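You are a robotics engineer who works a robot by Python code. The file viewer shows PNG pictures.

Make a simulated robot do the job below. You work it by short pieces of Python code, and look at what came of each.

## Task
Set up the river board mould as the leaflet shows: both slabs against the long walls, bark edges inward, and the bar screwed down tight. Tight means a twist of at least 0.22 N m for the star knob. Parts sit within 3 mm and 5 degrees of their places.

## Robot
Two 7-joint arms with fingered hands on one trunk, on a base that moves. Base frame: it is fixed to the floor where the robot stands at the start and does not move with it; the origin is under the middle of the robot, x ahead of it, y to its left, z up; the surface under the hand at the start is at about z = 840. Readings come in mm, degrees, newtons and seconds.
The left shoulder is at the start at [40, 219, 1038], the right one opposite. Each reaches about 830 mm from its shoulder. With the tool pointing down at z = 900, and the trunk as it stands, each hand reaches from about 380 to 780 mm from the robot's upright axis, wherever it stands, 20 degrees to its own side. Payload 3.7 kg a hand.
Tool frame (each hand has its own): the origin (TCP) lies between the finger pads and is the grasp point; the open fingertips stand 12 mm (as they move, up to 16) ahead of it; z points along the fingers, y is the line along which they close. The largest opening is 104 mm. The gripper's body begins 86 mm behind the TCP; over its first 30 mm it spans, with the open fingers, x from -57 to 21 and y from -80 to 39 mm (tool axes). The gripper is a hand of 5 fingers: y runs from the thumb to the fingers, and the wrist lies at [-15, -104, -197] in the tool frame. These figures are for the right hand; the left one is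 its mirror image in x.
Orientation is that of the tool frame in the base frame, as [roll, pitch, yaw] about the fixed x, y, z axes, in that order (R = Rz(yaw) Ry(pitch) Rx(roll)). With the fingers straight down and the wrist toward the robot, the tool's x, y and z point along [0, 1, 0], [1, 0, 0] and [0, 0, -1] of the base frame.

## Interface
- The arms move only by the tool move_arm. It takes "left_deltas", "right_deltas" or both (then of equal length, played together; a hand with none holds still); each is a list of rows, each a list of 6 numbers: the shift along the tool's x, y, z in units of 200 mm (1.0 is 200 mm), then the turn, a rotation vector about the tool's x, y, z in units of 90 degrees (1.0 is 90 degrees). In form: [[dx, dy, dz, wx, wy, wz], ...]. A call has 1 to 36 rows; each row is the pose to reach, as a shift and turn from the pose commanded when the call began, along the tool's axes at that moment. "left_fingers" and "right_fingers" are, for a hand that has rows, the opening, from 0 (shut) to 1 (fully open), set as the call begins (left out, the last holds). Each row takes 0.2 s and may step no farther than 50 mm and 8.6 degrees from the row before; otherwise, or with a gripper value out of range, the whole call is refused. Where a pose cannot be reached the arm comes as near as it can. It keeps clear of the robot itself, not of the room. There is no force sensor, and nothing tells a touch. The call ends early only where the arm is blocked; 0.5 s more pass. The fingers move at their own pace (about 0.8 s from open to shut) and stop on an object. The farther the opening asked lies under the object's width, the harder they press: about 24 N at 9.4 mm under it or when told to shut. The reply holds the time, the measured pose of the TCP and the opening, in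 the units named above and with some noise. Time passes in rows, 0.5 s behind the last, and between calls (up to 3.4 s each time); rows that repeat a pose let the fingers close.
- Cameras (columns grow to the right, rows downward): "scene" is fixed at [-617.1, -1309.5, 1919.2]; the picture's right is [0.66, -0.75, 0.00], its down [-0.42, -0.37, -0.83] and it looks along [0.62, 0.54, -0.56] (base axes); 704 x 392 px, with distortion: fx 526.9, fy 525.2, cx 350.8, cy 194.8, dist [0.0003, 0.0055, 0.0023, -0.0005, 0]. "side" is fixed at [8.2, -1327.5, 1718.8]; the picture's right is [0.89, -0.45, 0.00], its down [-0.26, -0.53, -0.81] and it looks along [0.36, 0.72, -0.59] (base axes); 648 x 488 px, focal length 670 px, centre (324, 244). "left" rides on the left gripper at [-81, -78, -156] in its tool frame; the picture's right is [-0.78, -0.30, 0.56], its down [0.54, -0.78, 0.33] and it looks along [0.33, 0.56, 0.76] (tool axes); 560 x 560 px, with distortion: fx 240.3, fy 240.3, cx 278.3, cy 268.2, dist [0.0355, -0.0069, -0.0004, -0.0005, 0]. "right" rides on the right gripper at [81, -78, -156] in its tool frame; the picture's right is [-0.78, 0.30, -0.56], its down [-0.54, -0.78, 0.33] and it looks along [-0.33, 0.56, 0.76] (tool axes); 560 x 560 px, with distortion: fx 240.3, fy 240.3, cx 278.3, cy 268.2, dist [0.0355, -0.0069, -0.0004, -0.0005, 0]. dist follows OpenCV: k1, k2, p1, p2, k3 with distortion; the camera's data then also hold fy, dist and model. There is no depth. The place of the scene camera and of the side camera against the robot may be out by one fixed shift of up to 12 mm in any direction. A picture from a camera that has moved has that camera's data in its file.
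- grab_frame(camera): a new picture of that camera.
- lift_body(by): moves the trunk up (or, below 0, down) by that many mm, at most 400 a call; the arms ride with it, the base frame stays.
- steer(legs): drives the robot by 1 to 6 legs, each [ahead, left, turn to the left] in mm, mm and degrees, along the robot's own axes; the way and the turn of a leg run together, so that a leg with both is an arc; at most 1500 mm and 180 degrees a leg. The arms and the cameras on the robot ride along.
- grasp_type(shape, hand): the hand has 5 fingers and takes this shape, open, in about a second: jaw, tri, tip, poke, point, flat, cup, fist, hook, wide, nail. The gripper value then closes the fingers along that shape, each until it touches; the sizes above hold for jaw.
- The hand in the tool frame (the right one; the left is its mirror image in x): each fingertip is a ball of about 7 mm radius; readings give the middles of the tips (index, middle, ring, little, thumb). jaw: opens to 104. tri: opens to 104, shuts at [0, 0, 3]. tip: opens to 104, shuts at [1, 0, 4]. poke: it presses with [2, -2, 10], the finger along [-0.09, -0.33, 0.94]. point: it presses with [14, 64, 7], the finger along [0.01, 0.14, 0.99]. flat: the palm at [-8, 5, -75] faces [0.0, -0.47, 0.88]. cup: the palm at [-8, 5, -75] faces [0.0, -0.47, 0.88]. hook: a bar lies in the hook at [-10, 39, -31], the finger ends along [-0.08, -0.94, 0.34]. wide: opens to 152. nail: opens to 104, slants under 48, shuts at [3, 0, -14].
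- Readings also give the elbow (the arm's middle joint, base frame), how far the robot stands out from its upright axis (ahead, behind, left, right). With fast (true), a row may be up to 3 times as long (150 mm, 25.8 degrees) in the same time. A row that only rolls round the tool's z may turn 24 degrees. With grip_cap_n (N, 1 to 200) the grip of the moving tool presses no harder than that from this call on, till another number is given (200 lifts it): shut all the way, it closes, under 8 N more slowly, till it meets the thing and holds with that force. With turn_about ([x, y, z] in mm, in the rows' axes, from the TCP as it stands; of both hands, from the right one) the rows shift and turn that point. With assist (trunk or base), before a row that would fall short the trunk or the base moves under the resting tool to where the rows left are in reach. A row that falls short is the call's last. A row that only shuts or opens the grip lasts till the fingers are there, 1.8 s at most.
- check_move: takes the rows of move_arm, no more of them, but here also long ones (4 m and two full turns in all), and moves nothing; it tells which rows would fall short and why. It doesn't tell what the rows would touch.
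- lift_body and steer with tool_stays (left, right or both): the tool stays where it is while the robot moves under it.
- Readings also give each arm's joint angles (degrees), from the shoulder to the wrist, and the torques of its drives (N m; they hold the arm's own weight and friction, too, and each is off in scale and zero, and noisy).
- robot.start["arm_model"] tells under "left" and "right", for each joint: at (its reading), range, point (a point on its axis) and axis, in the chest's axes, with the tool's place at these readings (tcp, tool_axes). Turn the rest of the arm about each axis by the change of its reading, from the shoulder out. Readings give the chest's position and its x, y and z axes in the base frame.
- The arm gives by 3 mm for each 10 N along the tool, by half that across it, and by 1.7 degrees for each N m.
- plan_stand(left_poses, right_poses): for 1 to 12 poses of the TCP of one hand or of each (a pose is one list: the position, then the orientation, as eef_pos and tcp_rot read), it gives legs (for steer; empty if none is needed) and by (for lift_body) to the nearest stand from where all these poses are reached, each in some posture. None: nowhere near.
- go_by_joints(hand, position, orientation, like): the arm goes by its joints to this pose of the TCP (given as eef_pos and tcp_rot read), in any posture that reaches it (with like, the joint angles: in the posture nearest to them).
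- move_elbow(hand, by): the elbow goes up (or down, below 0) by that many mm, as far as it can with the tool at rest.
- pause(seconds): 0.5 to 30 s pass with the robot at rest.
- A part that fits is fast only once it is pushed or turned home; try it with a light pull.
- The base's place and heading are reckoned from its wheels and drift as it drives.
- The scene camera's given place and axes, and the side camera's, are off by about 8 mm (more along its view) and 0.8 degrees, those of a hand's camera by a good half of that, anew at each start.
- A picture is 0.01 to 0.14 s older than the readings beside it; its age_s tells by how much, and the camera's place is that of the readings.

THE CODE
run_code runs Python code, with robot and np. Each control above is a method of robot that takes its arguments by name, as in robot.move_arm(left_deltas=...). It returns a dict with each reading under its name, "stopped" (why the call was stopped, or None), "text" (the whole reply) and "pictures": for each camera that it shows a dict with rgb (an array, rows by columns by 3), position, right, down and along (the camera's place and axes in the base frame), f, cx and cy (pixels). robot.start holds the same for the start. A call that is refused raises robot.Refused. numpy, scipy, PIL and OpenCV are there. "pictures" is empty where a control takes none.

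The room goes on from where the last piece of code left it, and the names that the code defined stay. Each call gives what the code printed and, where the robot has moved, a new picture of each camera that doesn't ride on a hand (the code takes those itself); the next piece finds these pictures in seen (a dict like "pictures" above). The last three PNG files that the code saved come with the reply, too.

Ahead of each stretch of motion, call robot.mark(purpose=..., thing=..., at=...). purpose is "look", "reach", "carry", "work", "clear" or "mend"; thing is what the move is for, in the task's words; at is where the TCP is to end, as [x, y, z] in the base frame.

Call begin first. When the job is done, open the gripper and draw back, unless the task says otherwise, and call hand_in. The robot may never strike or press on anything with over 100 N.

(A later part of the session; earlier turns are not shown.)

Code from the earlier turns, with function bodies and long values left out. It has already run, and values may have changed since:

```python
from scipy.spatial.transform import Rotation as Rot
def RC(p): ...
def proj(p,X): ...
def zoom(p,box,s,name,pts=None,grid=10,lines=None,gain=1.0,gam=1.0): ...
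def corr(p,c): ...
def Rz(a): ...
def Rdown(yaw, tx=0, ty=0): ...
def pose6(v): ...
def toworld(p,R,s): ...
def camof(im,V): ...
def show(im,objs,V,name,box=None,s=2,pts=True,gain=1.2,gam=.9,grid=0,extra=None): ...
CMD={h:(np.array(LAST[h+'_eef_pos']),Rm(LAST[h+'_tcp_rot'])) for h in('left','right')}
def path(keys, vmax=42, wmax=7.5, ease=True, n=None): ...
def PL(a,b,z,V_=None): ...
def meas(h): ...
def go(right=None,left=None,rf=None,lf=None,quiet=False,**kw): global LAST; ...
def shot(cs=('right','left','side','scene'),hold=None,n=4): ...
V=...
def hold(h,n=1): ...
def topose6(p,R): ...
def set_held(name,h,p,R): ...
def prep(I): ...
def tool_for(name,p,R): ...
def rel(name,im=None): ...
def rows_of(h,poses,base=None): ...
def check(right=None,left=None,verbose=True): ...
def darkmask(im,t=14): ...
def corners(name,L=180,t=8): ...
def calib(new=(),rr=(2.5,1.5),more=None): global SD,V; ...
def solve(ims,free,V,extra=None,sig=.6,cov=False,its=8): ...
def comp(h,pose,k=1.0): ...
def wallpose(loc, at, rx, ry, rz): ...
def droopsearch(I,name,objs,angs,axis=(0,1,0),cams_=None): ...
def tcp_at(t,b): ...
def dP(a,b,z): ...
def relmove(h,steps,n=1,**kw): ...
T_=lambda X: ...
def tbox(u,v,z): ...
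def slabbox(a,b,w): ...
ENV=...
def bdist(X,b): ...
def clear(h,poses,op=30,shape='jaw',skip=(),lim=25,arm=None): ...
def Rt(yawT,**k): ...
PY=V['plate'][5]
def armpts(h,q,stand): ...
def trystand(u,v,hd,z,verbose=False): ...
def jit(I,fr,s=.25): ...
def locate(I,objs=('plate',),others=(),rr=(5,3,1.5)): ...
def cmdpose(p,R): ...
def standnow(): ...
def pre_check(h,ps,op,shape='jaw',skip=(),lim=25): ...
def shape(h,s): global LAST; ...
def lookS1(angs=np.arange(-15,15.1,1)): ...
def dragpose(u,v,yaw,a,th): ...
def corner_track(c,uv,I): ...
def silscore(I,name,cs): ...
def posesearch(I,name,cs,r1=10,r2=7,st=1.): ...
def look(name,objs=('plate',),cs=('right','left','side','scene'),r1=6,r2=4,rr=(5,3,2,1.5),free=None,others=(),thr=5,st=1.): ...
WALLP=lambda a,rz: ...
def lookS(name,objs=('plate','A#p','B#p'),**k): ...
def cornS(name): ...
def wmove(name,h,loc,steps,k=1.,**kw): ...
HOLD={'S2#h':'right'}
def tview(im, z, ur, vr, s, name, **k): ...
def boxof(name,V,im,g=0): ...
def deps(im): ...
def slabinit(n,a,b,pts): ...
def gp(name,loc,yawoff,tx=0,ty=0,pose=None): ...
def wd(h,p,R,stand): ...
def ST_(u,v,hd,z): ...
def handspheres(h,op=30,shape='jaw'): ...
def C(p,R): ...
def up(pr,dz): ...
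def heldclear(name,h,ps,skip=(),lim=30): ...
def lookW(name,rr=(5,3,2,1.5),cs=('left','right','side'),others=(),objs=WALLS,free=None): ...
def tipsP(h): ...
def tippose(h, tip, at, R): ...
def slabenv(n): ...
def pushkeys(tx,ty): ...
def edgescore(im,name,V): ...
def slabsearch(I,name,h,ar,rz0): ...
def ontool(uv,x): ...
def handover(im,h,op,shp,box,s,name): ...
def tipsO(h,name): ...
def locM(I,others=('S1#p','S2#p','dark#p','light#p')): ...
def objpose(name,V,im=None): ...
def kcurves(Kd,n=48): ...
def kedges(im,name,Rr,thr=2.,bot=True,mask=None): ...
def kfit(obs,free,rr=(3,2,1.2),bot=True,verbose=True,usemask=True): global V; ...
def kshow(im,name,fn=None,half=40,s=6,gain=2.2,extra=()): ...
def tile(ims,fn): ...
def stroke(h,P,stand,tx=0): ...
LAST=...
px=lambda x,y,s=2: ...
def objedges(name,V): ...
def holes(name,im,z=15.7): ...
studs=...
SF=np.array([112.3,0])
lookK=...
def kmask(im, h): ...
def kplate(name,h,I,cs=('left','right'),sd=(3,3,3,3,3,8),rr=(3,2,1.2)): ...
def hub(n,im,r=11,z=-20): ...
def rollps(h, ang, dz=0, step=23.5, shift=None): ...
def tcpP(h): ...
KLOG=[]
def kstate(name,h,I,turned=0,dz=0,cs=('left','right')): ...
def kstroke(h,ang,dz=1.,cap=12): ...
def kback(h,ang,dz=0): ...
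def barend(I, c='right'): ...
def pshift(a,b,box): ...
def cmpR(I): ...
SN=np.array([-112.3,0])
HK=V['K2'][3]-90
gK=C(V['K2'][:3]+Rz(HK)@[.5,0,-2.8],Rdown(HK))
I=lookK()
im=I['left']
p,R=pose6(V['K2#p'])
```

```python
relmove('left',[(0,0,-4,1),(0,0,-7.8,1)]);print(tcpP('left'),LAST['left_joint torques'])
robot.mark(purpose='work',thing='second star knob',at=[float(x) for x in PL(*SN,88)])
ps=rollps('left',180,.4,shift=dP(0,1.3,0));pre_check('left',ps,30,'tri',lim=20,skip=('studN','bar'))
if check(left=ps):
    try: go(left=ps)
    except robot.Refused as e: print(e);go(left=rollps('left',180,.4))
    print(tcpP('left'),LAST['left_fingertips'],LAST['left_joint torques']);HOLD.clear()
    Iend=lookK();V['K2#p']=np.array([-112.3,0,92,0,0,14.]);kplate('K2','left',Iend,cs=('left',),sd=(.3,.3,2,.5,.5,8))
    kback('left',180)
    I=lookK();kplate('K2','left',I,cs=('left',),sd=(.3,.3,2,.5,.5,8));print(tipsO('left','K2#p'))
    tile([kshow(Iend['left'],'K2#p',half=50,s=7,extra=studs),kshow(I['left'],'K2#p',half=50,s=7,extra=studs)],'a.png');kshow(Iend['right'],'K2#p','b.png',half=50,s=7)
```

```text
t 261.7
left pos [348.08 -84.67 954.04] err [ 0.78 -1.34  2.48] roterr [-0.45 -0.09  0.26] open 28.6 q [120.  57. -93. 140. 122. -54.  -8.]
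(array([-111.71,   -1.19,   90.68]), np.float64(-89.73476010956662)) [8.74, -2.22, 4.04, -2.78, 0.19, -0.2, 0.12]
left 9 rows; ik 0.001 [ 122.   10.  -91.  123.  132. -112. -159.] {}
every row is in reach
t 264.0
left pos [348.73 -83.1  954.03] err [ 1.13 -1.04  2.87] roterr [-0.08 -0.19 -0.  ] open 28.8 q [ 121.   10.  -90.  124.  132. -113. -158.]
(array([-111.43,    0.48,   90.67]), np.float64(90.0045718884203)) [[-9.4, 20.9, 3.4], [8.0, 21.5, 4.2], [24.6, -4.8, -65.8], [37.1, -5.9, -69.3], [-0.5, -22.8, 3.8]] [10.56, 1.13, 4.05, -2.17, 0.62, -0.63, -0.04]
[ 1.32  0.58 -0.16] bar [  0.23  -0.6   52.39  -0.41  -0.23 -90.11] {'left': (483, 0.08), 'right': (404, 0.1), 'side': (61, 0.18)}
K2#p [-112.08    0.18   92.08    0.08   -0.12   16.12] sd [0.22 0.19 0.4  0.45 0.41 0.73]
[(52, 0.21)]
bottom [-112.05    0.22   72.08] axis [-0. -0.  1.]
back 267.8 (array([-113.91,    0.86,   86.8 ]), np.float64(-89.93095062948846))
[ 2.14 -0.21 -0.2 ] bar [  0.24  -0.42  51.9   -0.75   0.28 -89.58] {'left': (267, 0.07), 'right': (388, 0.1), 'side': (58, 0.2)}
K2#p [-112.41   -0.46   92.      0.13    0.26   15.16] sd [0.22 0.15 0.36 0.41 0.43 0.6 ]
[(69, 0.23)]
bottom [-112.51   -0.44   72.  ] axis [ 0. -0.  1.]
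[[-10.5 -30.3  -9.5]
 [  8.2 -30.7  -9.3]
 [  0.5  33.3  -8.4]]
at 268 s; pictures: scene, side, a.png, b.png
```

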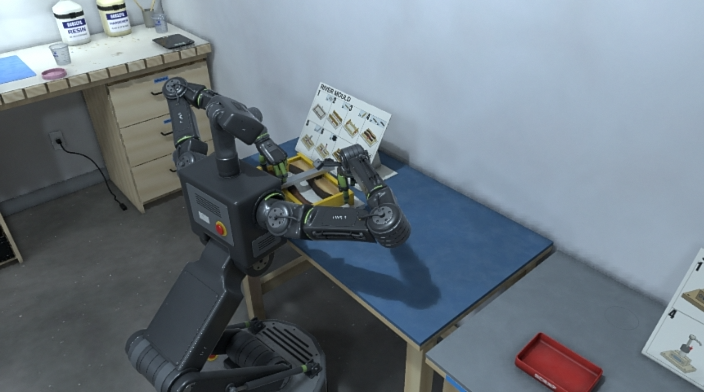

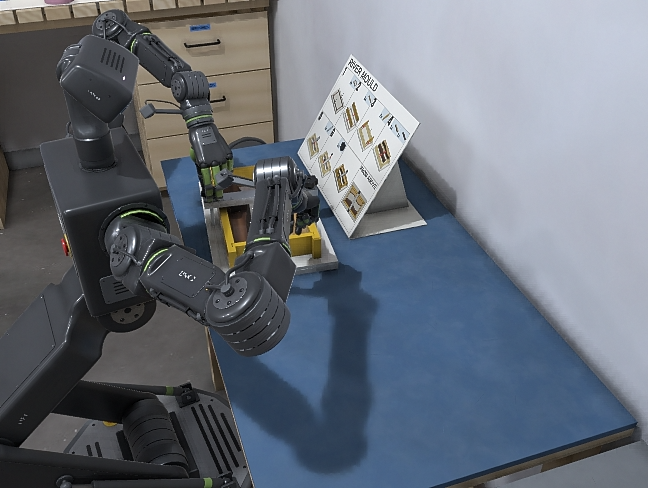

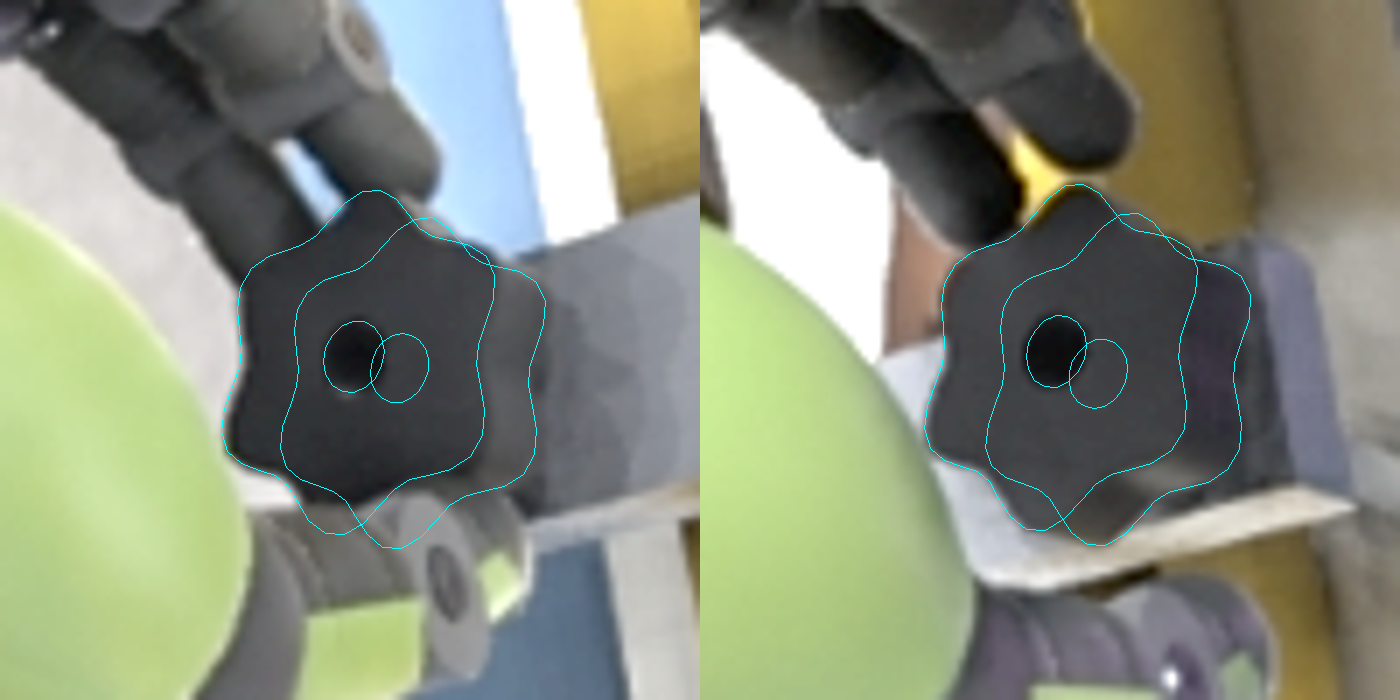

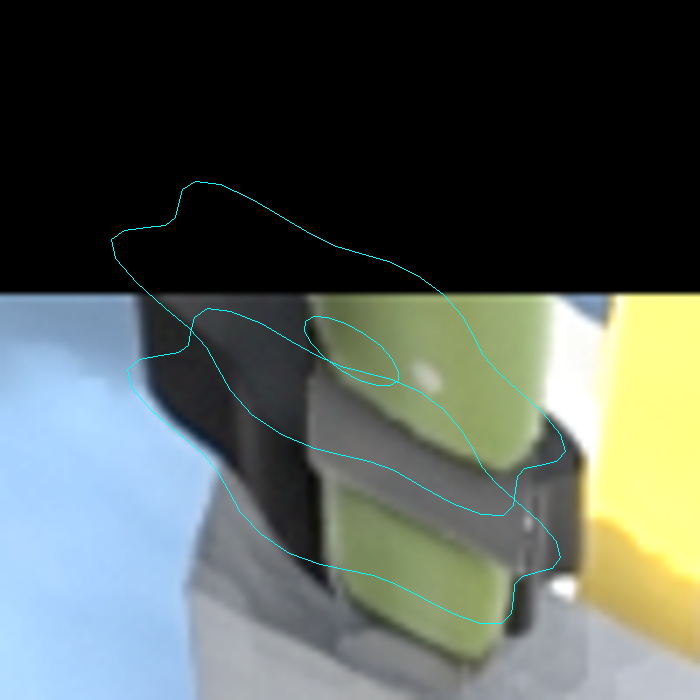

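```python
def k2state(I,turned=0,dz=0,name='K2'):
    n=name+'#p';V[n][3:5]=0;V[n][5]=(V[n][5]-turned)%60;V[n][2]-=dz;V[n][:2]=[np.sign(V[n][0])*112.3,0]
    kplate(name,'left',I,cs=('left',),sd=(.3,.3,2,.3,.3,10));KLOG.append((name,LAST['time_s'],V[n].copy(),V['bar#p'].copy()))
for i in range(4):
    kstroke('left',180,.6);kback('left',180,dz=-.5 if i<3 else 0)
    I=lookK();k2state(I,dz=.6);barend(I);print(tipsO('left','K2#p'))
```

```text
closed 31.5 269.1 [[-8.8, 24.7, 3.6], [8.7, 24.0, 3.8]] [0.2, -20.3, 3.0] [8.99, -3.84, 4.71, -4.18, 0.2, 0.42, 0.09]
t 271.3
left pos [347.71 -84.2  951.44] err [ 0.11 -2.14  0.88] roterr [ 0.12  0.55 -0.06] open 29.8 q [ 121.   10.  -90.  123.  132. -112. -159.]
(array([-112.23,   -0.16,   88.08]), np.float64(89.94783822698878)) [[-8.8, 22.6, 3.9], [7.8, 21.5, 3.6]] [-1.4, -21.6, 2.6] [11.14, 1.9, 4.68, -1.93, 1.24, -1.38, -0.1]
back 275.2 (array([-112.05,    2.17,   87.71]), np.float64(-90.14036557840406))
[ 1.37 -0.7  -0.29] bar [  0.33  -0.19  51.95  -0.7    0.37 -89.77] {'left': (267, 0.07), 'right': (394, 0.1), 'side': (59, 0.17)}
K2#p [-112.27    0.14   91.36   -0.04    0.06   19.41] sd [0.22 0.15 0.36 0.28 0.28 0.6 ]
[(72, 0.23)]
bottom [-112.28    0.12   71.36] axis [0. 0. 1.]
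right bar z near/far 52.92 51.83
[[-11.3 -29.1  -7.5]
 [  4.  -29.9  -6.7]
 [  4.6  32.9  -7.8]]
closed 29.2 276.7 [[-9.2, 24.3, 4.8], [8.9, 23.4, 4.1]] [0.3, -20.4, 3.3] [8.64, -3.35, 4.76, -4.4, 0.07, 0.16, 0.05]
t 278.9
left pos [349.59 -84.79 950.53] err [ 1.99 -2.72  0.07] roterr [ 0.03  0.2  -0.08] open 29.8 q [ 121.   10.  -90.  123.  132. -112. -158.]
(array([-110.91,   -1.5 ,   87.17]), np.float64(89.83669723427066)) [[-8.9, 21.4, 2.4], [9.6, 20.6, 3.8]] [-2.5, -21.7, 2.5] [11.35, 1.35, 5.06, -2.16, 1.39, -1.16, -0.05]
back 282.7 (array([-113.47,   -1.42,   87.94]), np.float64(-89.72390115474255))
[ 1.92 -0.21 -0.34] bar [  0.23  -0.49  52.09  -0.76   0.33 -89.67] {'left': (274, 0.08), 'right': (386, 0.11), 'side': (58, 0.17)}
K2#p [-112.44   -0.4    90.8     0.05    0.03   24.82] sd [0.22 0.15 0.36 0.28 0.29 0.65]
[(62, 0.17)]
bottom [-112.46   -0.39   70.8 ] axis [ 0. -0.  1.]
right bar z near/far 52.88 51.73
[[-14.9 -29.9  -6.8]
 [  2.4 -32.4  -6.3]
 [  5.4  30.2  -5.3]]
closed 30.6 284.2 [[-9.4, 23.3, 4.2], [9.3, 22.1, 3.6]] [0.5, -22.7, 2.8] [8.94, -3.38, 5.03, -4.97, 0.18, 0.19, -0.04]
t 286.5
left pos [348.55 -84.05 950.42] err [ 0.96 -1.99  0.06] roterr [ 0.24  0.34 -0.49] open 29.2 q [ 121.   10.  -90.  124.  132. -112. -159.]
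(array([-111.66,   -0.7 ,   87.06]), np.float64(89.38019359458826)) [[-10.6, 21.4, 3.4], [8.4, 20.7, 4.0]] [-1.8, -22.4, 3.2] [12.12, 1.5, 3.83, -1.98, 1.12, -1.3, -0.03]
back 290.3 (array([-111.64,   -0.27,   88.13]), np.float64(-90.06339150603606))
[ 1.18 -1.44 -0.17] bar [  0.23  -0.53  51.92  -0.82   0.23 -89.64] {'left': (270, 0.07), 'right': (386, 0.09), 'side': (60, 0.22)}
K2#p [-112.49   -0.43   90.24    0.04    0.09   27.57] sd [0.22 0.16 0.36 0.28 0.29 0.63]
[(60, 0.19)]
bottom [-112.53   -0.43   70.24] axis [0. 0. 1.]
right bar z near/far 52.72 51.55
[[-15.8 -28.1  -5.3]
 [ -0.7 -32.4  -6.2]
 [  7.5  29.7  -4.9]]
closed 32.5 291.6 [[-8.8, 24.2, 3.7], [8.8, 22.0, 4.6]] [-0.2, -23.6, 2.9] [8.81, -3.6, 4.7, -4.42, 0.13, 0.29, 0.14]
t 293.8
left pos [349.59 -83.58 950.67] err [ 2.   -1.52  0.41] roterr [-0.2   0.1  -0.19] open 31.1 q [ 120.   10.  -89.  124.  131. -113. -158.]
(array([-111.18,   -0.36,   87.31]), np.float64(89.84952682534013)) [[-7.9, 22.1, 4.5], [9.1, 20.7, 3.6]] [-0.8, -23.0, 2.7] [11.75, 2.76, 4.67, -2.35, 1.09, -1.53, 0.02]
back 297.6 (array([-114.48,   -0.63,   87.  ]), np.float64(-89.90626999986559))
[ 1.47 -1.17 -0.2 ] bar [  0.23  -0.31  52.19  -0.68   0.4  -89.73] {'left': (270, 0.08), 'right': (391, 0.1), 'side': (61, 0.17)}
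K2#p [-112.34   -0.14   89.54    0.      0.05   31.  ] sd [0.21 0.15 0.35 0.28 0.28 0.61]
[(68, 0.17)]
bottom [-112.36   -0.15   69.54] axis [0. 0. 1.]
right bar z near/far 53.01 52.03
[[-19.3 -24.4  -6.3]
 [ -4.1 -30.2  -6.9]
 [  8.6  31.7  -5.5]]
at 298 s; pictures: scene, side
```

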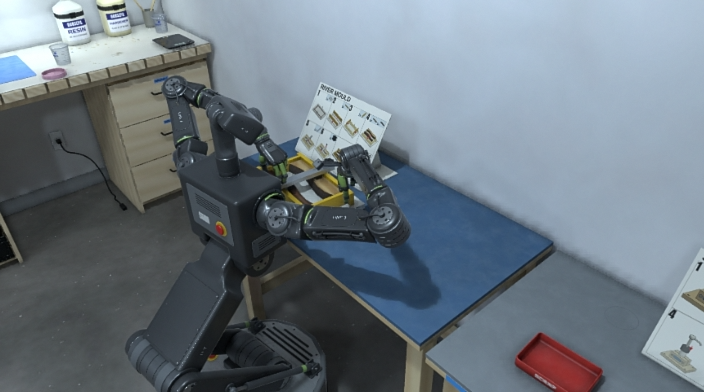

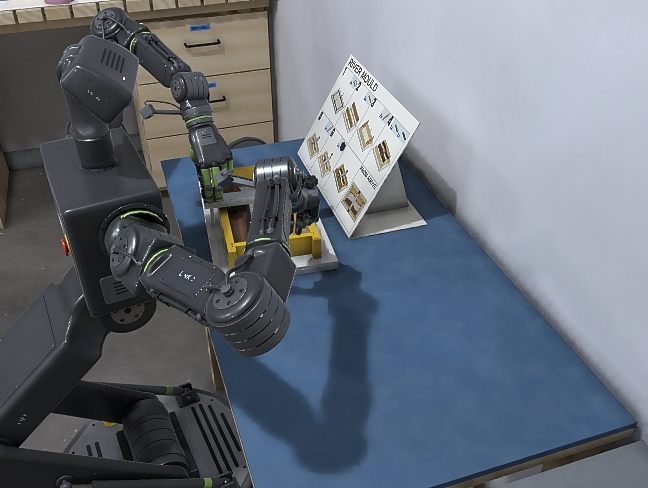

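```python
def notchback(name,h,maxb,minb=0):
    # swing (degrees, anticlockwise) that puts the thumb opposite a notch, at most maxb
    hd=tcpP(h)[1]-PY;n=V[name+'#p'][5]+30
    return maxb-((hd+maxb-n)%60)
kstroke('left',180,.6,cap=14)
I=lookK();k2state(I,turned=-3,dz=.6);barend(I)
go(left=hold('left',1),lf=47,quiet=True)
I=lookK();k2state(I);b=notchback('K2','left',184);print('swing',b)
go(left=rollps('left',-b),quiet=True);print(tcpP('left'),tipsO('left','K2#p'))
kstroke('left',b,.5,cap=14)
I=lookK();k2state(I,turned=b-2,dz=.5);barend(I);print(tipsO('left','K2#p'))
kshow(I['left'],'K2#p','a.png',half=60,s=7)
```

```text
closed 29.0 299.3 [[-8.9, 22.3, 3.3], [9.2, 23.3, 3.6]] [-0.7, -21.3, 3.4] [9.3, -3.1, 4.82, -4.41, 0.03, 0.43, 0.09]
t 301.5
left pos [349.86 -83.95 949.57] err [ 2.26 -1.88 -0.1 ] roterr [-0.25  0.36 -0.38] open 29.7 q [ 120.   10.  -90.  123.  131. -113. -158.]
(array([-110.61,   -0.49,   86.2 ]), np.float64(89.62911874459246)) [[-8.9, 21.0, 3.4], [9.6, 20.8, 4.5]] [-0.5, -22.7, 3.5] [11.49, 2.08, 5.03, -1.98, 1.46, -0.85, -0.13]
[ 0.94 -0.5  -0.16] bar [  0.92  -0.24  52.03  -0.2   -0.29 -90.26] {'left': (489, 0.08), 'right': (398, 0.09), 'side': (62, 0.2)}
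K2#p [-112.22    0.16   88.68    0.04   -0.04   32.7 ] sd [0.22 0.18 0.38 0.28 0.28 0.73]
[(52, 0.18)]
bottom [-112.21    0.18   68.68] axis [-0. -0.  1.]
right bar z near/far 52.88 52.34
[ 2.18  0.59 -0.26] bar [  0.92  -0.14  51.9   -0.25  -0.28 -90.24] {'left': (483, 0.08), 'right': (397, 0.1), 'side': (58, 0.17)}
K2#p [-112.15    0.09   88.63    0.01   -0.04   32.49] sd [0.2  0.15 0.36 0.27 0.28 0.56]
[(71, 0.15)]
bottom [-112.14    0.1    68.63] axis [-0. -0.  1.]
swing 139.5651885889635
(array([-113.44,    0.69,   87.18]), np.float64(-130.26482173469842)) [[-31.6  -6.1  -3.8]
 [-22.4 -22.2  -4.7]
 [ 26.4  17.   -3.9]]
closed 30.4 307.1 [[-8.7, 22.4, 4.4], [7.3, 23.2, 3.7]] [0.3, -22.3, 2.6] [11.32, -1.77, 6.09, -3.97, 0.56, 0.14, 0.13]
t 309.1
left pos [349.14 -83.07 949.2 ] err [ 1.55 -1.01  0.04] roterr [ 0.13  0.09 -0.05] open 30.5 q [ 121.   10.  -91.  124.  131. -112. -158.]
(array([-111.22,    1.7 ,   85.84]), np.float64(89.89618774550762)) [[-8.7, 21.7, 4.2], [8.8, 20.6, 4.3]] [-2.2, -23.5, 2.5] [12.59, 2.01, 4.85, -2.02, 1.35, -1.5, 0.08]
[ 2.05 -0.11 -0.3 ] bar [  1.14  -0.06  52.3   -0.29  -0.21 -90.33] {'left': (481, 0.11), 'right': (403, 0.1), 'side': (60, 0.19)}
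K2#p [-112.24    0.08   88.24    0.05   -0.06   17.12] sd [0.22 0.19 0.39 0.29 0.28 0.72]
[(50, 0.22)]
bottom [-112.22    0.1    68.24] axis [-0. -0.  1.]
right bar z near/far 53.56 52.4
[[ 11.4  21.3  -6.6]
 [ -6.1  21.5  -6.7]
 [  1.7 -23.3  -4.9]]
at 309 s; pictures: scene, side, a.png
```

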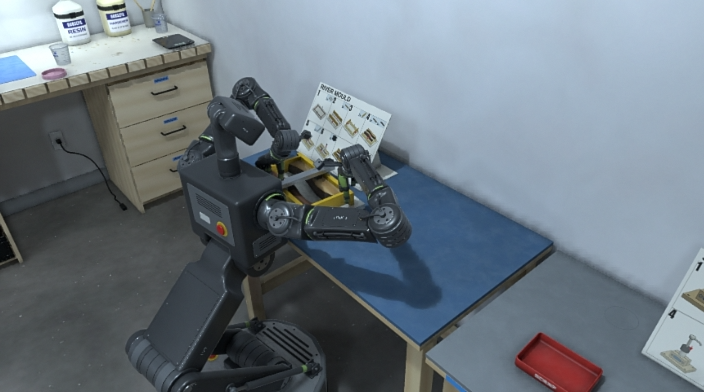

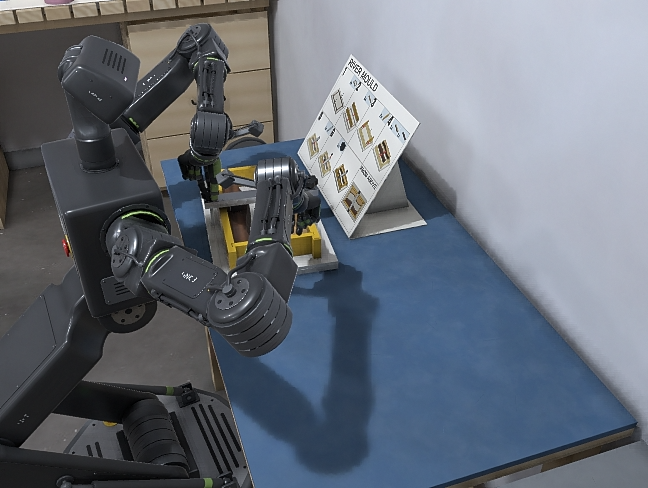

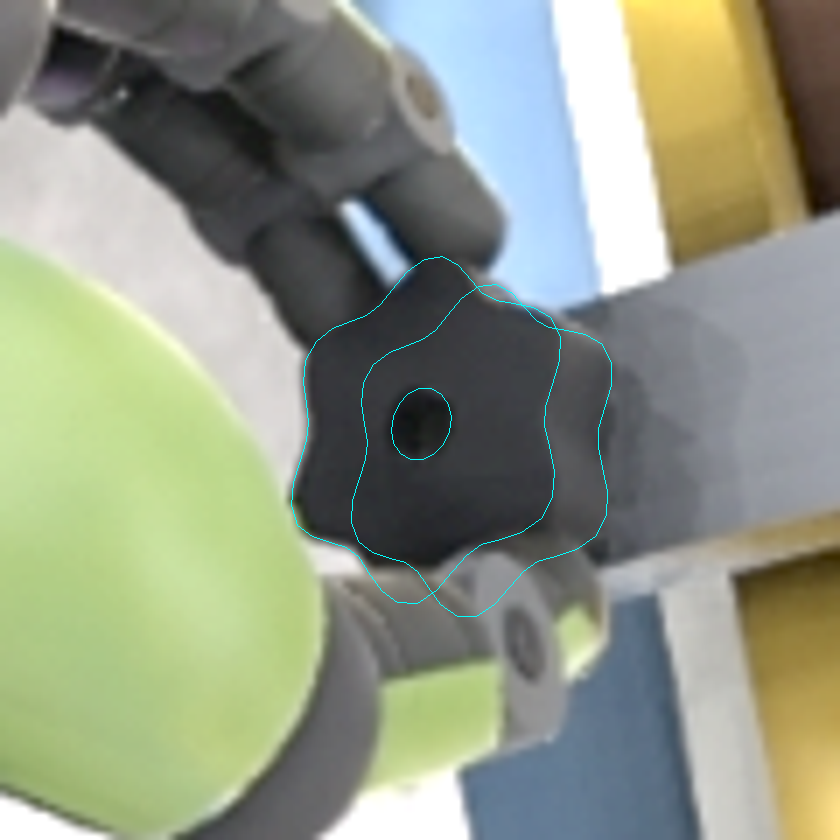

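```python
def klag(name,h='left'):
    hd=tcpP(h)[1]-PY;return round(((V[name+'#p'][5]+30-hd+30)%60)-30,1)
def kgrip(name,maxb,cap,dz=0):
    go(left=hold('left',1),lf=47,quiet=True)
    I=lookK();k2state(I,name=name);b=notchback(name,'left',maxb);print('swing',b)
    go(left=rollps('left',-b,dz),quiet=True)
    go(left=hold('left',1),lf=0,grip_cap_n=cap,quiet=True)
    I=lookK();k2state(I,name=name);print('gripped',LAST['time_s'],tcpP('left'),'lag',klag(name),tipsO('left',name+'#p').tolist(),LAST['left_joint torques']);return b
def kturn(name,ang,dz=None,step=23.5):
    y0=V[name+'#p'][5]
    go(left=rollps('left',ang,ang/360*1.25 if dz is None else dz,step=step))
    I=lookK();k2state(I,turned=ang-2,dz=ang/360*1.25,name=name)
    print('lag',klag(name),'tips',[LAST['left_fingertips'][i] for i in(0,1,4)],LAST['left_joint torques']);return I
b=kgrip('K2',186,16,dz=.8)
I=kturn('K2',90);barend(I)
```

```text
[ 2.8   1.12 -0.27] bar [  1.09   0.05  51.96  -0.13  -0.25 -90.39] {'left': (486, 0.11), 'right': (399, 0.1), 'side': (62, 0.2)}
K2#p [-112.22   -0.03   88.29    0.03   -0.04   15.94] sd [0.21 0.15 0.36 0.27 0.27 0.55]
[(67, 0.14)]
bottom [-112.21   -0.01   68.29] axis [-0. -0.  1.]
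swing 182.63473417128955
[ 2.22  0.36 -0.22] bar [  1.26   0.53  51.77  -0.4    0.31 -90.17] {'left': (273, 0.09), 'right': (394, 0.1), 'side': (59, 0.18)}
K2#p [-112.28    0.27   88.27   -0.07    0.01   16.39] sd [0.23 0.19 0.38 0.29 0.28 0.71]
[(52, 0.28)]
bottom [-112.28    0.25   68.27] axis [-0.  0.  1.]
gripped 314.6 (array([-113.73,    1.09,   84.17]), np.float64(-87.36605266105477)) lag 0.7 [[-10.8, -22.9, -8.0], [7.7, -22.8, -7.9], [-0.9, 21.3, -7.0]] [9.0, -2.99, 5.28, -4.21, 0.31, 0.65, 0.07]
t 316.3
left pos [348.   -82.45 947.88] err [ 0.4  -0.38 -0.17] roterr [-0.39  0.07 -0.22] open 29.3 q [115.  30. -97. 116. 149. -89. -96.]
[ 1.72 -0.36 -0.18] bar [  0.88   0.06  51.62  -0.13   0.03 -90.33] {'left': (339, 0.12), 'right': (410, 0.12), 'side': (65, 0.23)}
K2#p [-112.56    0.35   87.8     0.04    0.03   48.63] sd [0.19 0.23 0.38 0.29 0.28 0.7 ]
[(54, 0.22)]
bottom [-112.58    0.35   67.8 ] axis [ 0. -0.  1.]
lag 3.2 tips [[-8.1, 24.4, 4.0], [9.1, 22.9, 4.4], [-0.6, -20.9, 3.5]] [12.84, -0.89, 5.92, -1.81, 1.56, -0.17, 0.08]
right bar z near/far 52.6 51.98
at 316 s; pictures: scene, side
```

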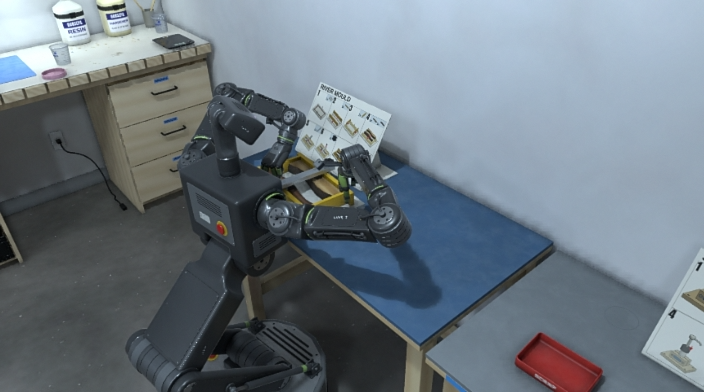

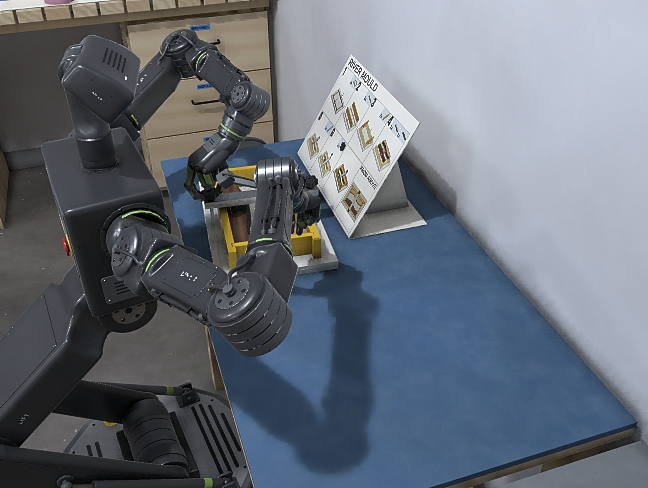

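```python
I=kturn('K2',92);barend(I)
if klag('K2')<8:
    b=kgrip('K2',186,16,dz=-.3)
    I=kturn('K2',90);barend(I)
```

```text
t 317.7
left pos [349.78 -84.62 947.38] err [ 2.19 -2.56 -0.35] roterr [ 0.    0.12 -0.26] open 29.9 q [ 119.   10.  -90.  124.  131. -113. -157.]
[ 1.45  0.94 -0.26] bar [  1.04   0.16  51.37  -0.04  -0.27 -90.38] {'left': (481, 0.09), 'right': (403, 0.11), 'side': (60, 0.23)}
K2#p [-112.24    0.08   87.5     0.01   -0.11   17.43] sd [0.23 0.19 0.38 0.29 0.28 0.73]
[(50, 0.21)]
bottom [-112.21    0.09   67.5 ] axis [-0. -0.  1.]
lag 4.1 tips [[-8.0, 22.5, 3.7], [8.5, 21.8, 3.8], [-1.8, -21.9, 3.0]] [12.82, 1.9, 4.4, -1.38, 1.33, -1.37, -0.06]
right bar z near/far 52.37 52.08
[ 1.37 -0.33 -0.14] bar [  1.09   0.01  51.65  -0.03  -0.31 -90.37] {'left': (476, 0.08), 'right': (395, 0.09), 'side': (59, 0.2)}
K2#p [-112.08   -0.01   87.6     0.14    0.05   17.  ] sd [0.21 0.14 0.35 0.27 0.28 0.55]
[(68, 0.14)]
bottom [-112.11    0.03   67.6 ] axis [ 0. -0.  1.]
swing 183.36205813160115
[ 2.19 -0.41 -0.29] bar [  1.34   0.8   51.58  -0.15   0.32 -90.15] {'left': (283, 0.08), 'right': (394, 0.11), 'side': (59, 0.17)}
K2#p [-112.19    0.32   87.71   -0.02    0.05   17.08] sd [0.23 0.18 0.38 0.29 0.28 0.76]
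[(48, 0.23)]
bottom [-112.21    0.31   67.71] axis [0. 0. 1.]
gripped 322.8 (array([-113.74,    0.94,   84.05]), np.float64(-86.04294679425472)) lag 0.1 [[-10.0, -24.4, -7.0], [7.8, -24.0, -6.7], [-2.3, 20.8, -5.4]] [8.13, -3.44, 4.86, -4.44, 0.16, 0.85, 0.14]
t 324.3
left pos [348.31 -82.91 947.61] err [ 0.72 -0.85 -0.11] roterr [-0.3   0.2  -0.01] open 29.7 q [115.  31. -97. 116. 149. -88. -94.]
[ 1.19 -0.62 -0.24] bar [  1.09  -0.81  51.89  -0.09  -0.04 -90.25] {'left': (328, 0.09), 'right': (408, 0.09), 'side': (65, 0.22)}
K2#p [-112.     -0.23   88.58    0.01   -0.02   40.49] sd [0.22 0.26 0.44 0.3  0.3  1.8 ]
[(23, 0.47)]
bottom [-112.     -0.22   68.58] axis [-0. -0.  1.]
lag -6.5 tips [[-9.6, 20.1, 2.9], [9.8, 21.9, 3.1], [-7.4, -19.5, 2.2]] [13.74, -1.61, 6.24, -1.96, 1.9, 0.05, 0.02]
right bar z near/far 52.04 51.88
at 324 s; pictures: scene, side
```

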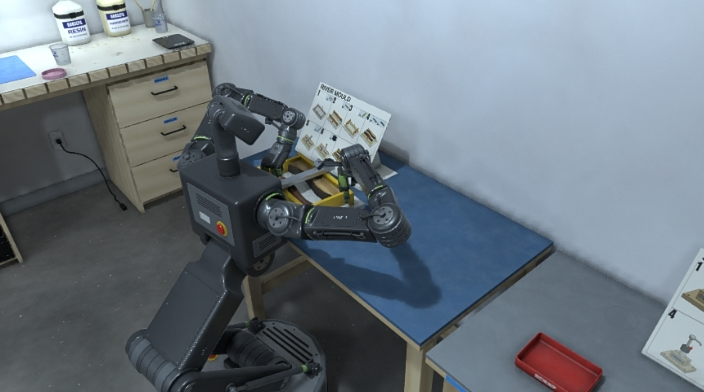

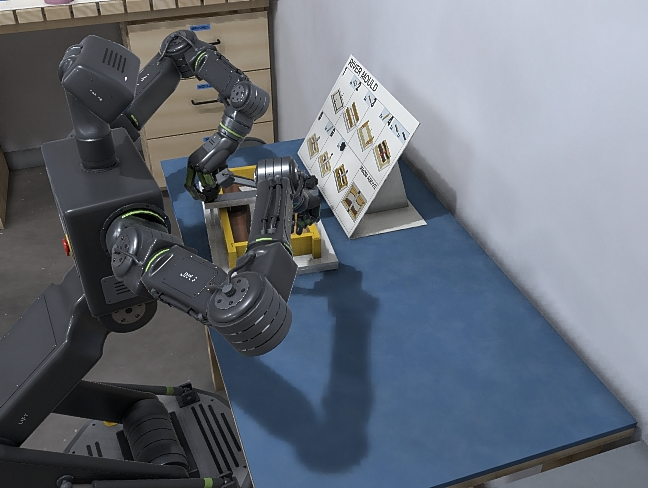

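```python
def kphase(im,name,z=None):
    n=name+'#p';best=[];im['kmask']=kmask(im,'left');V[n][:2]=[np.sign(V[n][0])*112.3,0];V[n][3:5]=0
    if z: V[n][2]=z
    for y in np.arange(0,60,3.):
        V[n][5]=y;A=kedges(im,n,1.2,mask=im['kmask']);best.append((len(A),y))
    best.sort(reverse=True);V[n][5]=best[0][1];print(best[:4]);kfit([(im,n)],{n:[.3,.3,1,.3,.3,6]},rr=(2,1.2))
kphase(I['left'],'K2',87.4);print(klag('K2'),tipsO('left','K2#p'))
kshow(I['left'],'K2#p','a.png',half=70,s=7)
tq=np.mean([robot.grab_frame(camera='left')['left_joint torques'] for i in range(30)],0);print(tq)
```

```text
[(38, np.float64(15.0)), (37, np.float64(18.0)), (37, np.float64(12.0)), (33, np.float64(21.0))]
K2#p [-111.96   -0.29   88.36    0.01    0.01   14.95] sd [0.19 0.22 0.38 0.28 0.29 0.75]
[(46, 0.19)]
28.0 [[-21.    9.7  -7. ]
 [-22.1  -9.7  -7.1]
 [ 18.6   9.   -6.4]]
Traceback (most recent call last):
  File "code155", line 9, in <module>
    tq=np.mean([robot.grab_frame(camera='left')['left_joint torques'] for i in range(30)],0);print(tq)
                ~~~~~~~~~~~~~~~~~~~~~~~~~~~~~~~^^^^^^^^^^^^^^^^^^^^^^
KeyError: 'left_joint torques'
at 324 s; pictures: a.png
```

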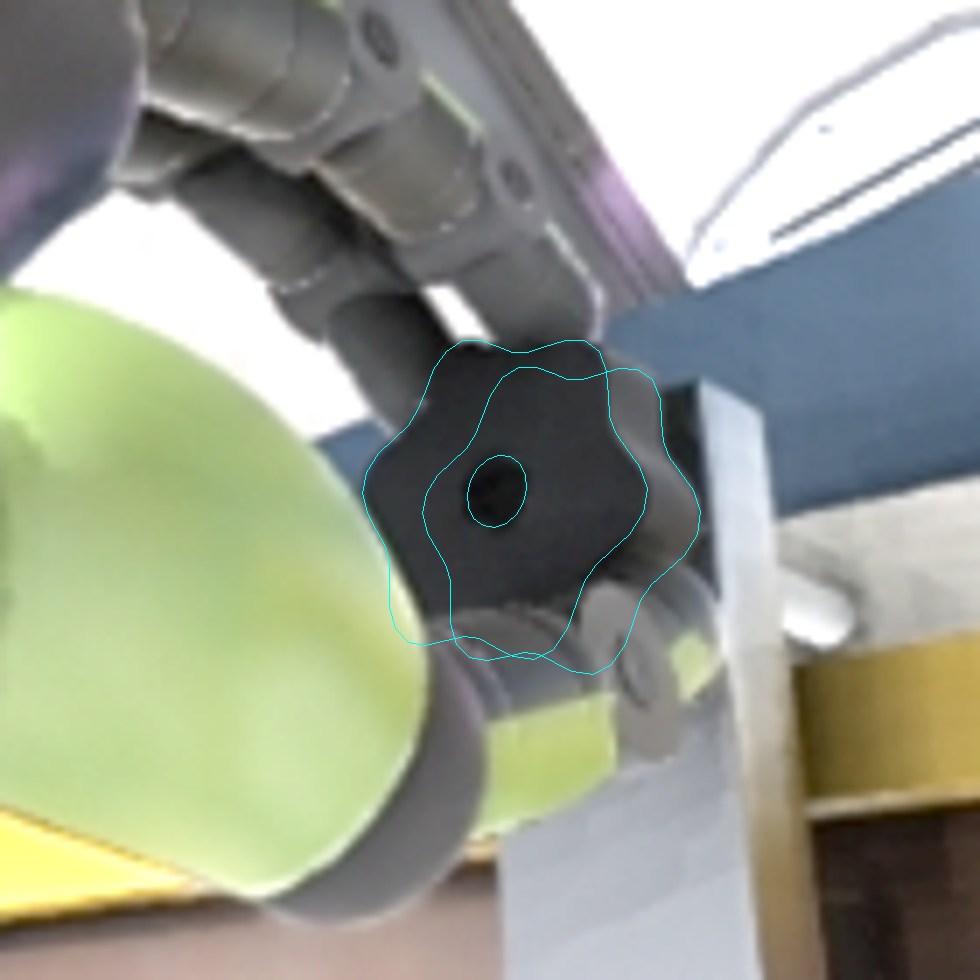

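```python
def sample(h='left',n=40):
    T=[];Rr=[];Q=[];F=[];P=[]
    for i in range(n):
        r=robot.check_move(**{h+'_deltas':[[0,0,0,0,0,0]]});T.append(r[h+'_joint torques']);Rr.append(r[h+'_tcp_rot']);Q.append(r[h+'_joint angles']);F.append(r[h+'_fingertips']);P.append(r[h+'_eef_pos'])
    ms=[meas(h) for i in range(12)];yaw=[np.degrees(np.arctan2(m[1][1,1],m[1][0,1])) for m in ms]
    cy=np.degrees(np.arctan2(CMD[h][1][1,1],CMD[h][1][0,1]));dy=(np.array(yaw)-cy+180)%360-180
    out=dict(T=np.mean(T,0),Tsd=np.std(T,0),rot=np.mean(np.unwrap(Rr,period=360,axis=0),0),rotsd=np.std(np.unwrap(Rr,period=360,axis=0),0),q=np.mean(Q,0),tips=np.mean(F,0)[[0,1,4]],p=np.mean(P,0),dyaw=dy.mean(),dyawsd=dy.std(),t=r['time_s'])
    return out
S1_=sample();print(S1_)
```

```text
Traceback (most recent call last):
  File "code156", line 9, in <module>
    S1_=sample();print(S1_)
  File "code156", line 4, in sample
    r=robot.check_move(**{h+'_deltas':[[0,0,0,0,0,0]]});T.append(r[h+'_joint torques']);Rr.append(r[h+'_tcp_rot']);Q.append(r[h+'_joint angles']);F.append(r[h+'_fingertips']);P.append(r[h+'_eef_pos'])
                                                                 ~^^^^^^^^^^^^^^^^^^^^
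KeyError: 'left_joint torques'
at 324 s; pictures: scene, side
```

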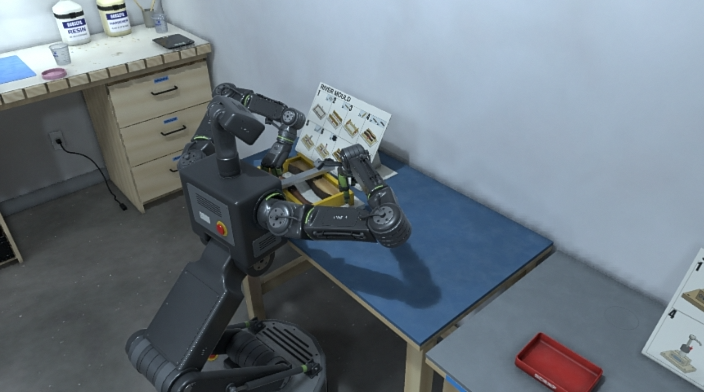

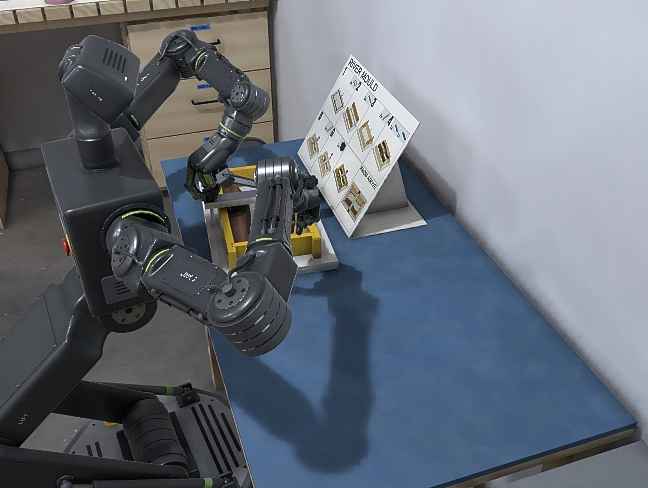

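```python
def vyaw(I):
    # the left hand's pose in the plate frame, from its camera's fit on the mould
    im=I['left'];q=camof(im,V);q0=corr(im,V['c_left']);tp,tR=im['tcp']['left']
    Rc=RC(q).T@RC(q0);p=q['position']+Rc@(tp-q0['position']);R=Rc@tR;pp,pR=pose6(V['plate'])
    cp,cR=toworld(*CMD['left'],[0,0,0]);e=Rot.from_matrix(R@cR.T).as_rotvec(degrees=True)
    return ((p-pp)@pR).round(2),e.round(2)
print('before',vyaw(I))
def kturn(name,ang,dz=0,step=10,cap=None):
    y0=V[name+'#p'][5];kw={} if cap is None else dict(grip_cap_n=cap,lf=0)
    ps=rollps('left',ang,dz,step=step)
    go(left=(hold('left',2) if cap else [])+ps,**kw)
    I=lookK();kphase(I['left'],name)
    print('knob turned',round((y0-V[name+'#p'][5]+10)%60-10,1),'lag',klag(name),'tips',[LAST['left_fingertips'][i] for i in(0,1,4)],LAST['left_joint torques'],vyaw(I));return I
I=kturn('K2',25,cap=200);barend(I);kshow(I['left'],'K2#p','a.png',half=70,s=7)
```

```text
before (array([-112.82,    1.27,   85.13]), array([-0.3 ,  0.2 , -0.23]))
t 325.8
left pos [347.74 -84.17 947.38] err [ 0.15 -2.1  -0.34] roterr [-0.11  0.49  1.56] open 27.0 q [ 112.   23.  -93.  114.  147.  -99. -108.]
[ 1.94 -0.91 -0.11] bar [  0.97  -0.31  51.69   0.03  -0.03 -90.34] {'left': (389, 0.09), 'right': (406, 0.13), 'side': (64, 0.22)}
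[(28, np.float64(18.0)), (25, np.float64(15.0)), (25, np.float64(12.0)), (21, np.float64(9.0))]
K2#p [-112.1    -0.1    87.71   -0.03    0.01   14.78] sd [0.25 0.17 0.41 0.29 0.29 1.14]
[(21, 0.13)]
knob turned 0.2 lag -8.9 tips [[-7.8, 20.7, 2.9], [11.4, 20.0, 3.8], [-14.0, -16.1, 1.5]] [13.86, 0.14, 7.03, -1.84, 1.27, -1.38, -0.54] (array([-112.53,    0.62,   85.24]), array([-0.08,  0.49,  1.54]))
right bar z near/far 52.13 52.15
at 326 s; pictures: scene, side, a.png
```

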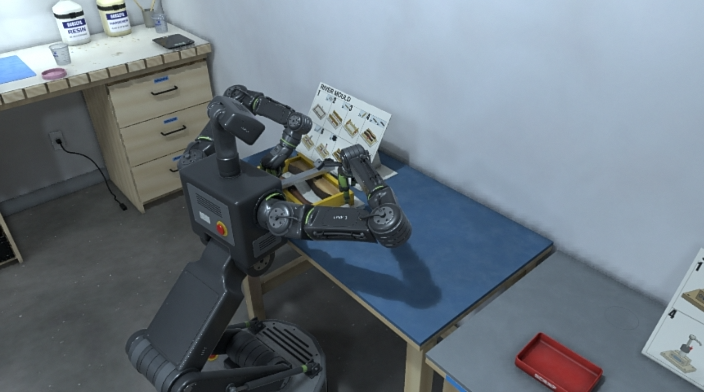

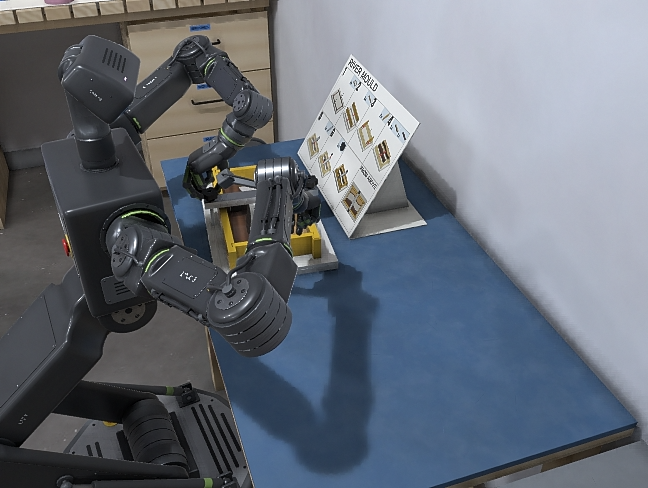

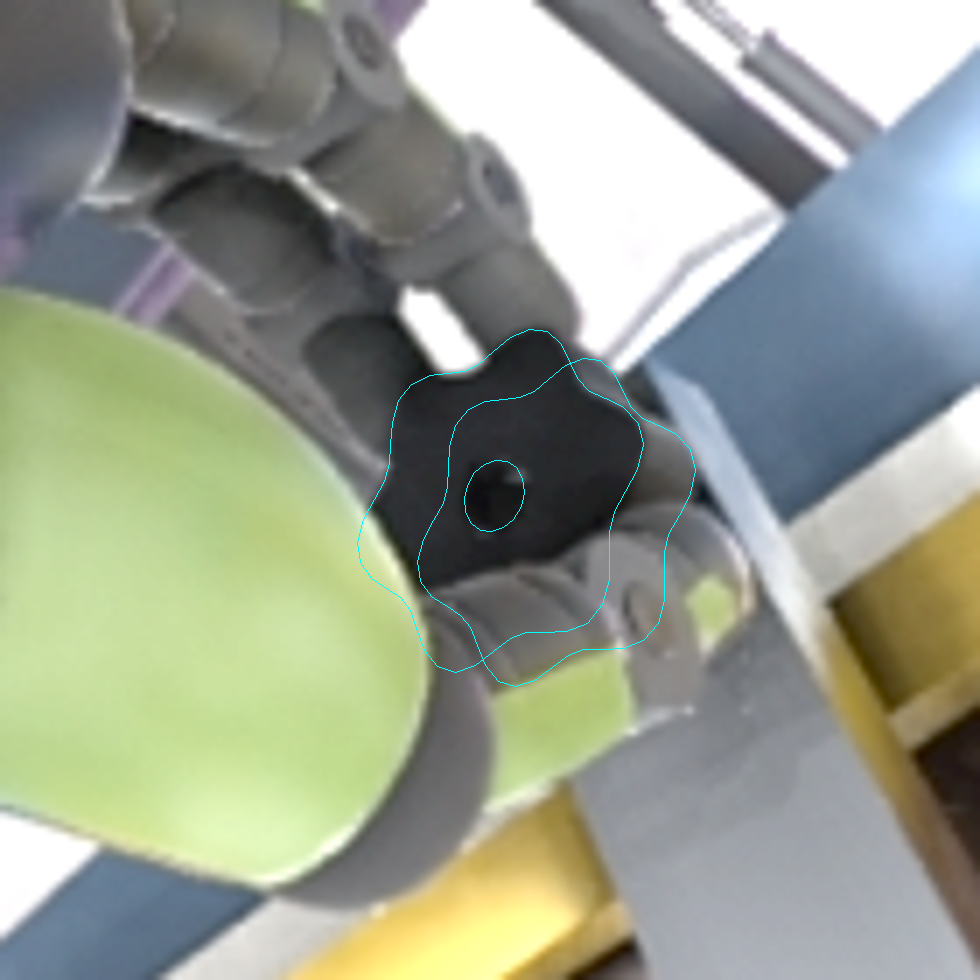

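```python
robot.mark(purpose='reach',thing='first star knob',at=[float(x) for x in PL(*SF,84)])
go(left=hold('left',2),lf=54);print(LAST['left_joint torques'],LAST['left_fingertips'])
I=lookK();kphase(I['left'],'K2');print(vyaw(I))
im=I['right'];im['kmask']=None;kfit([(im,'K1#p')],{'K1#p':[.3,.3,2,.3,.3,10]},usemask=False)
tile([kshow(I['left'],'K2#p',half=50,s=7),kshow(I['right'],'K1#p',half=25,s=14)],'a.png')
```

```text
t 328.2
left pos [346.92 -83.51 946.59] err [-0.68 -1.45 -1.13] roterr [0.17 0.02 0.28] open 53.9 q [ 113.   23.  -93.  114.  146. -100. -108.]
[14.59, 1.54, 6.5, -2.69, 0.89, -0.46, 0.16] [[-8.4, 32.4, 3.1], [8.7, 35.0, 3.5], [24.4, -7.0, -54.6], [35.6, -6.9, -62.1], [0.2, -34.8, 2.7]]
[ 2.13  0.46 -0.25] bar [  1.09  -0.12  51.5   -0.06   0.04 -90.28] {'left': (407, 0.06), 'right': (393, 0.1), 'side': (67, 0.21)}
[(78, np.float64(18.0)), (74, np.float64(15.0)), (72, np.float64(12.0)), (65, np.float64(21.0))]
K2#p [-111.93   -0.05   87.49   -0.03   -0.01   14.49] sd [0.19 0.16 0.34 0.28 0.27 0.54]
[(77, 0.21)]
(array([-114.18,    2.01,   84.87]), array([0.19, 0.03, 0.04]))
K1#p [112.2    0.62  86.43  -0.03  -0.13  39.32] sd [0.2  0.25 0.18 0.28 0.26 1.17]
[(81, 0.17)]
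at 328 s; pictures: scene, side, a.png
```

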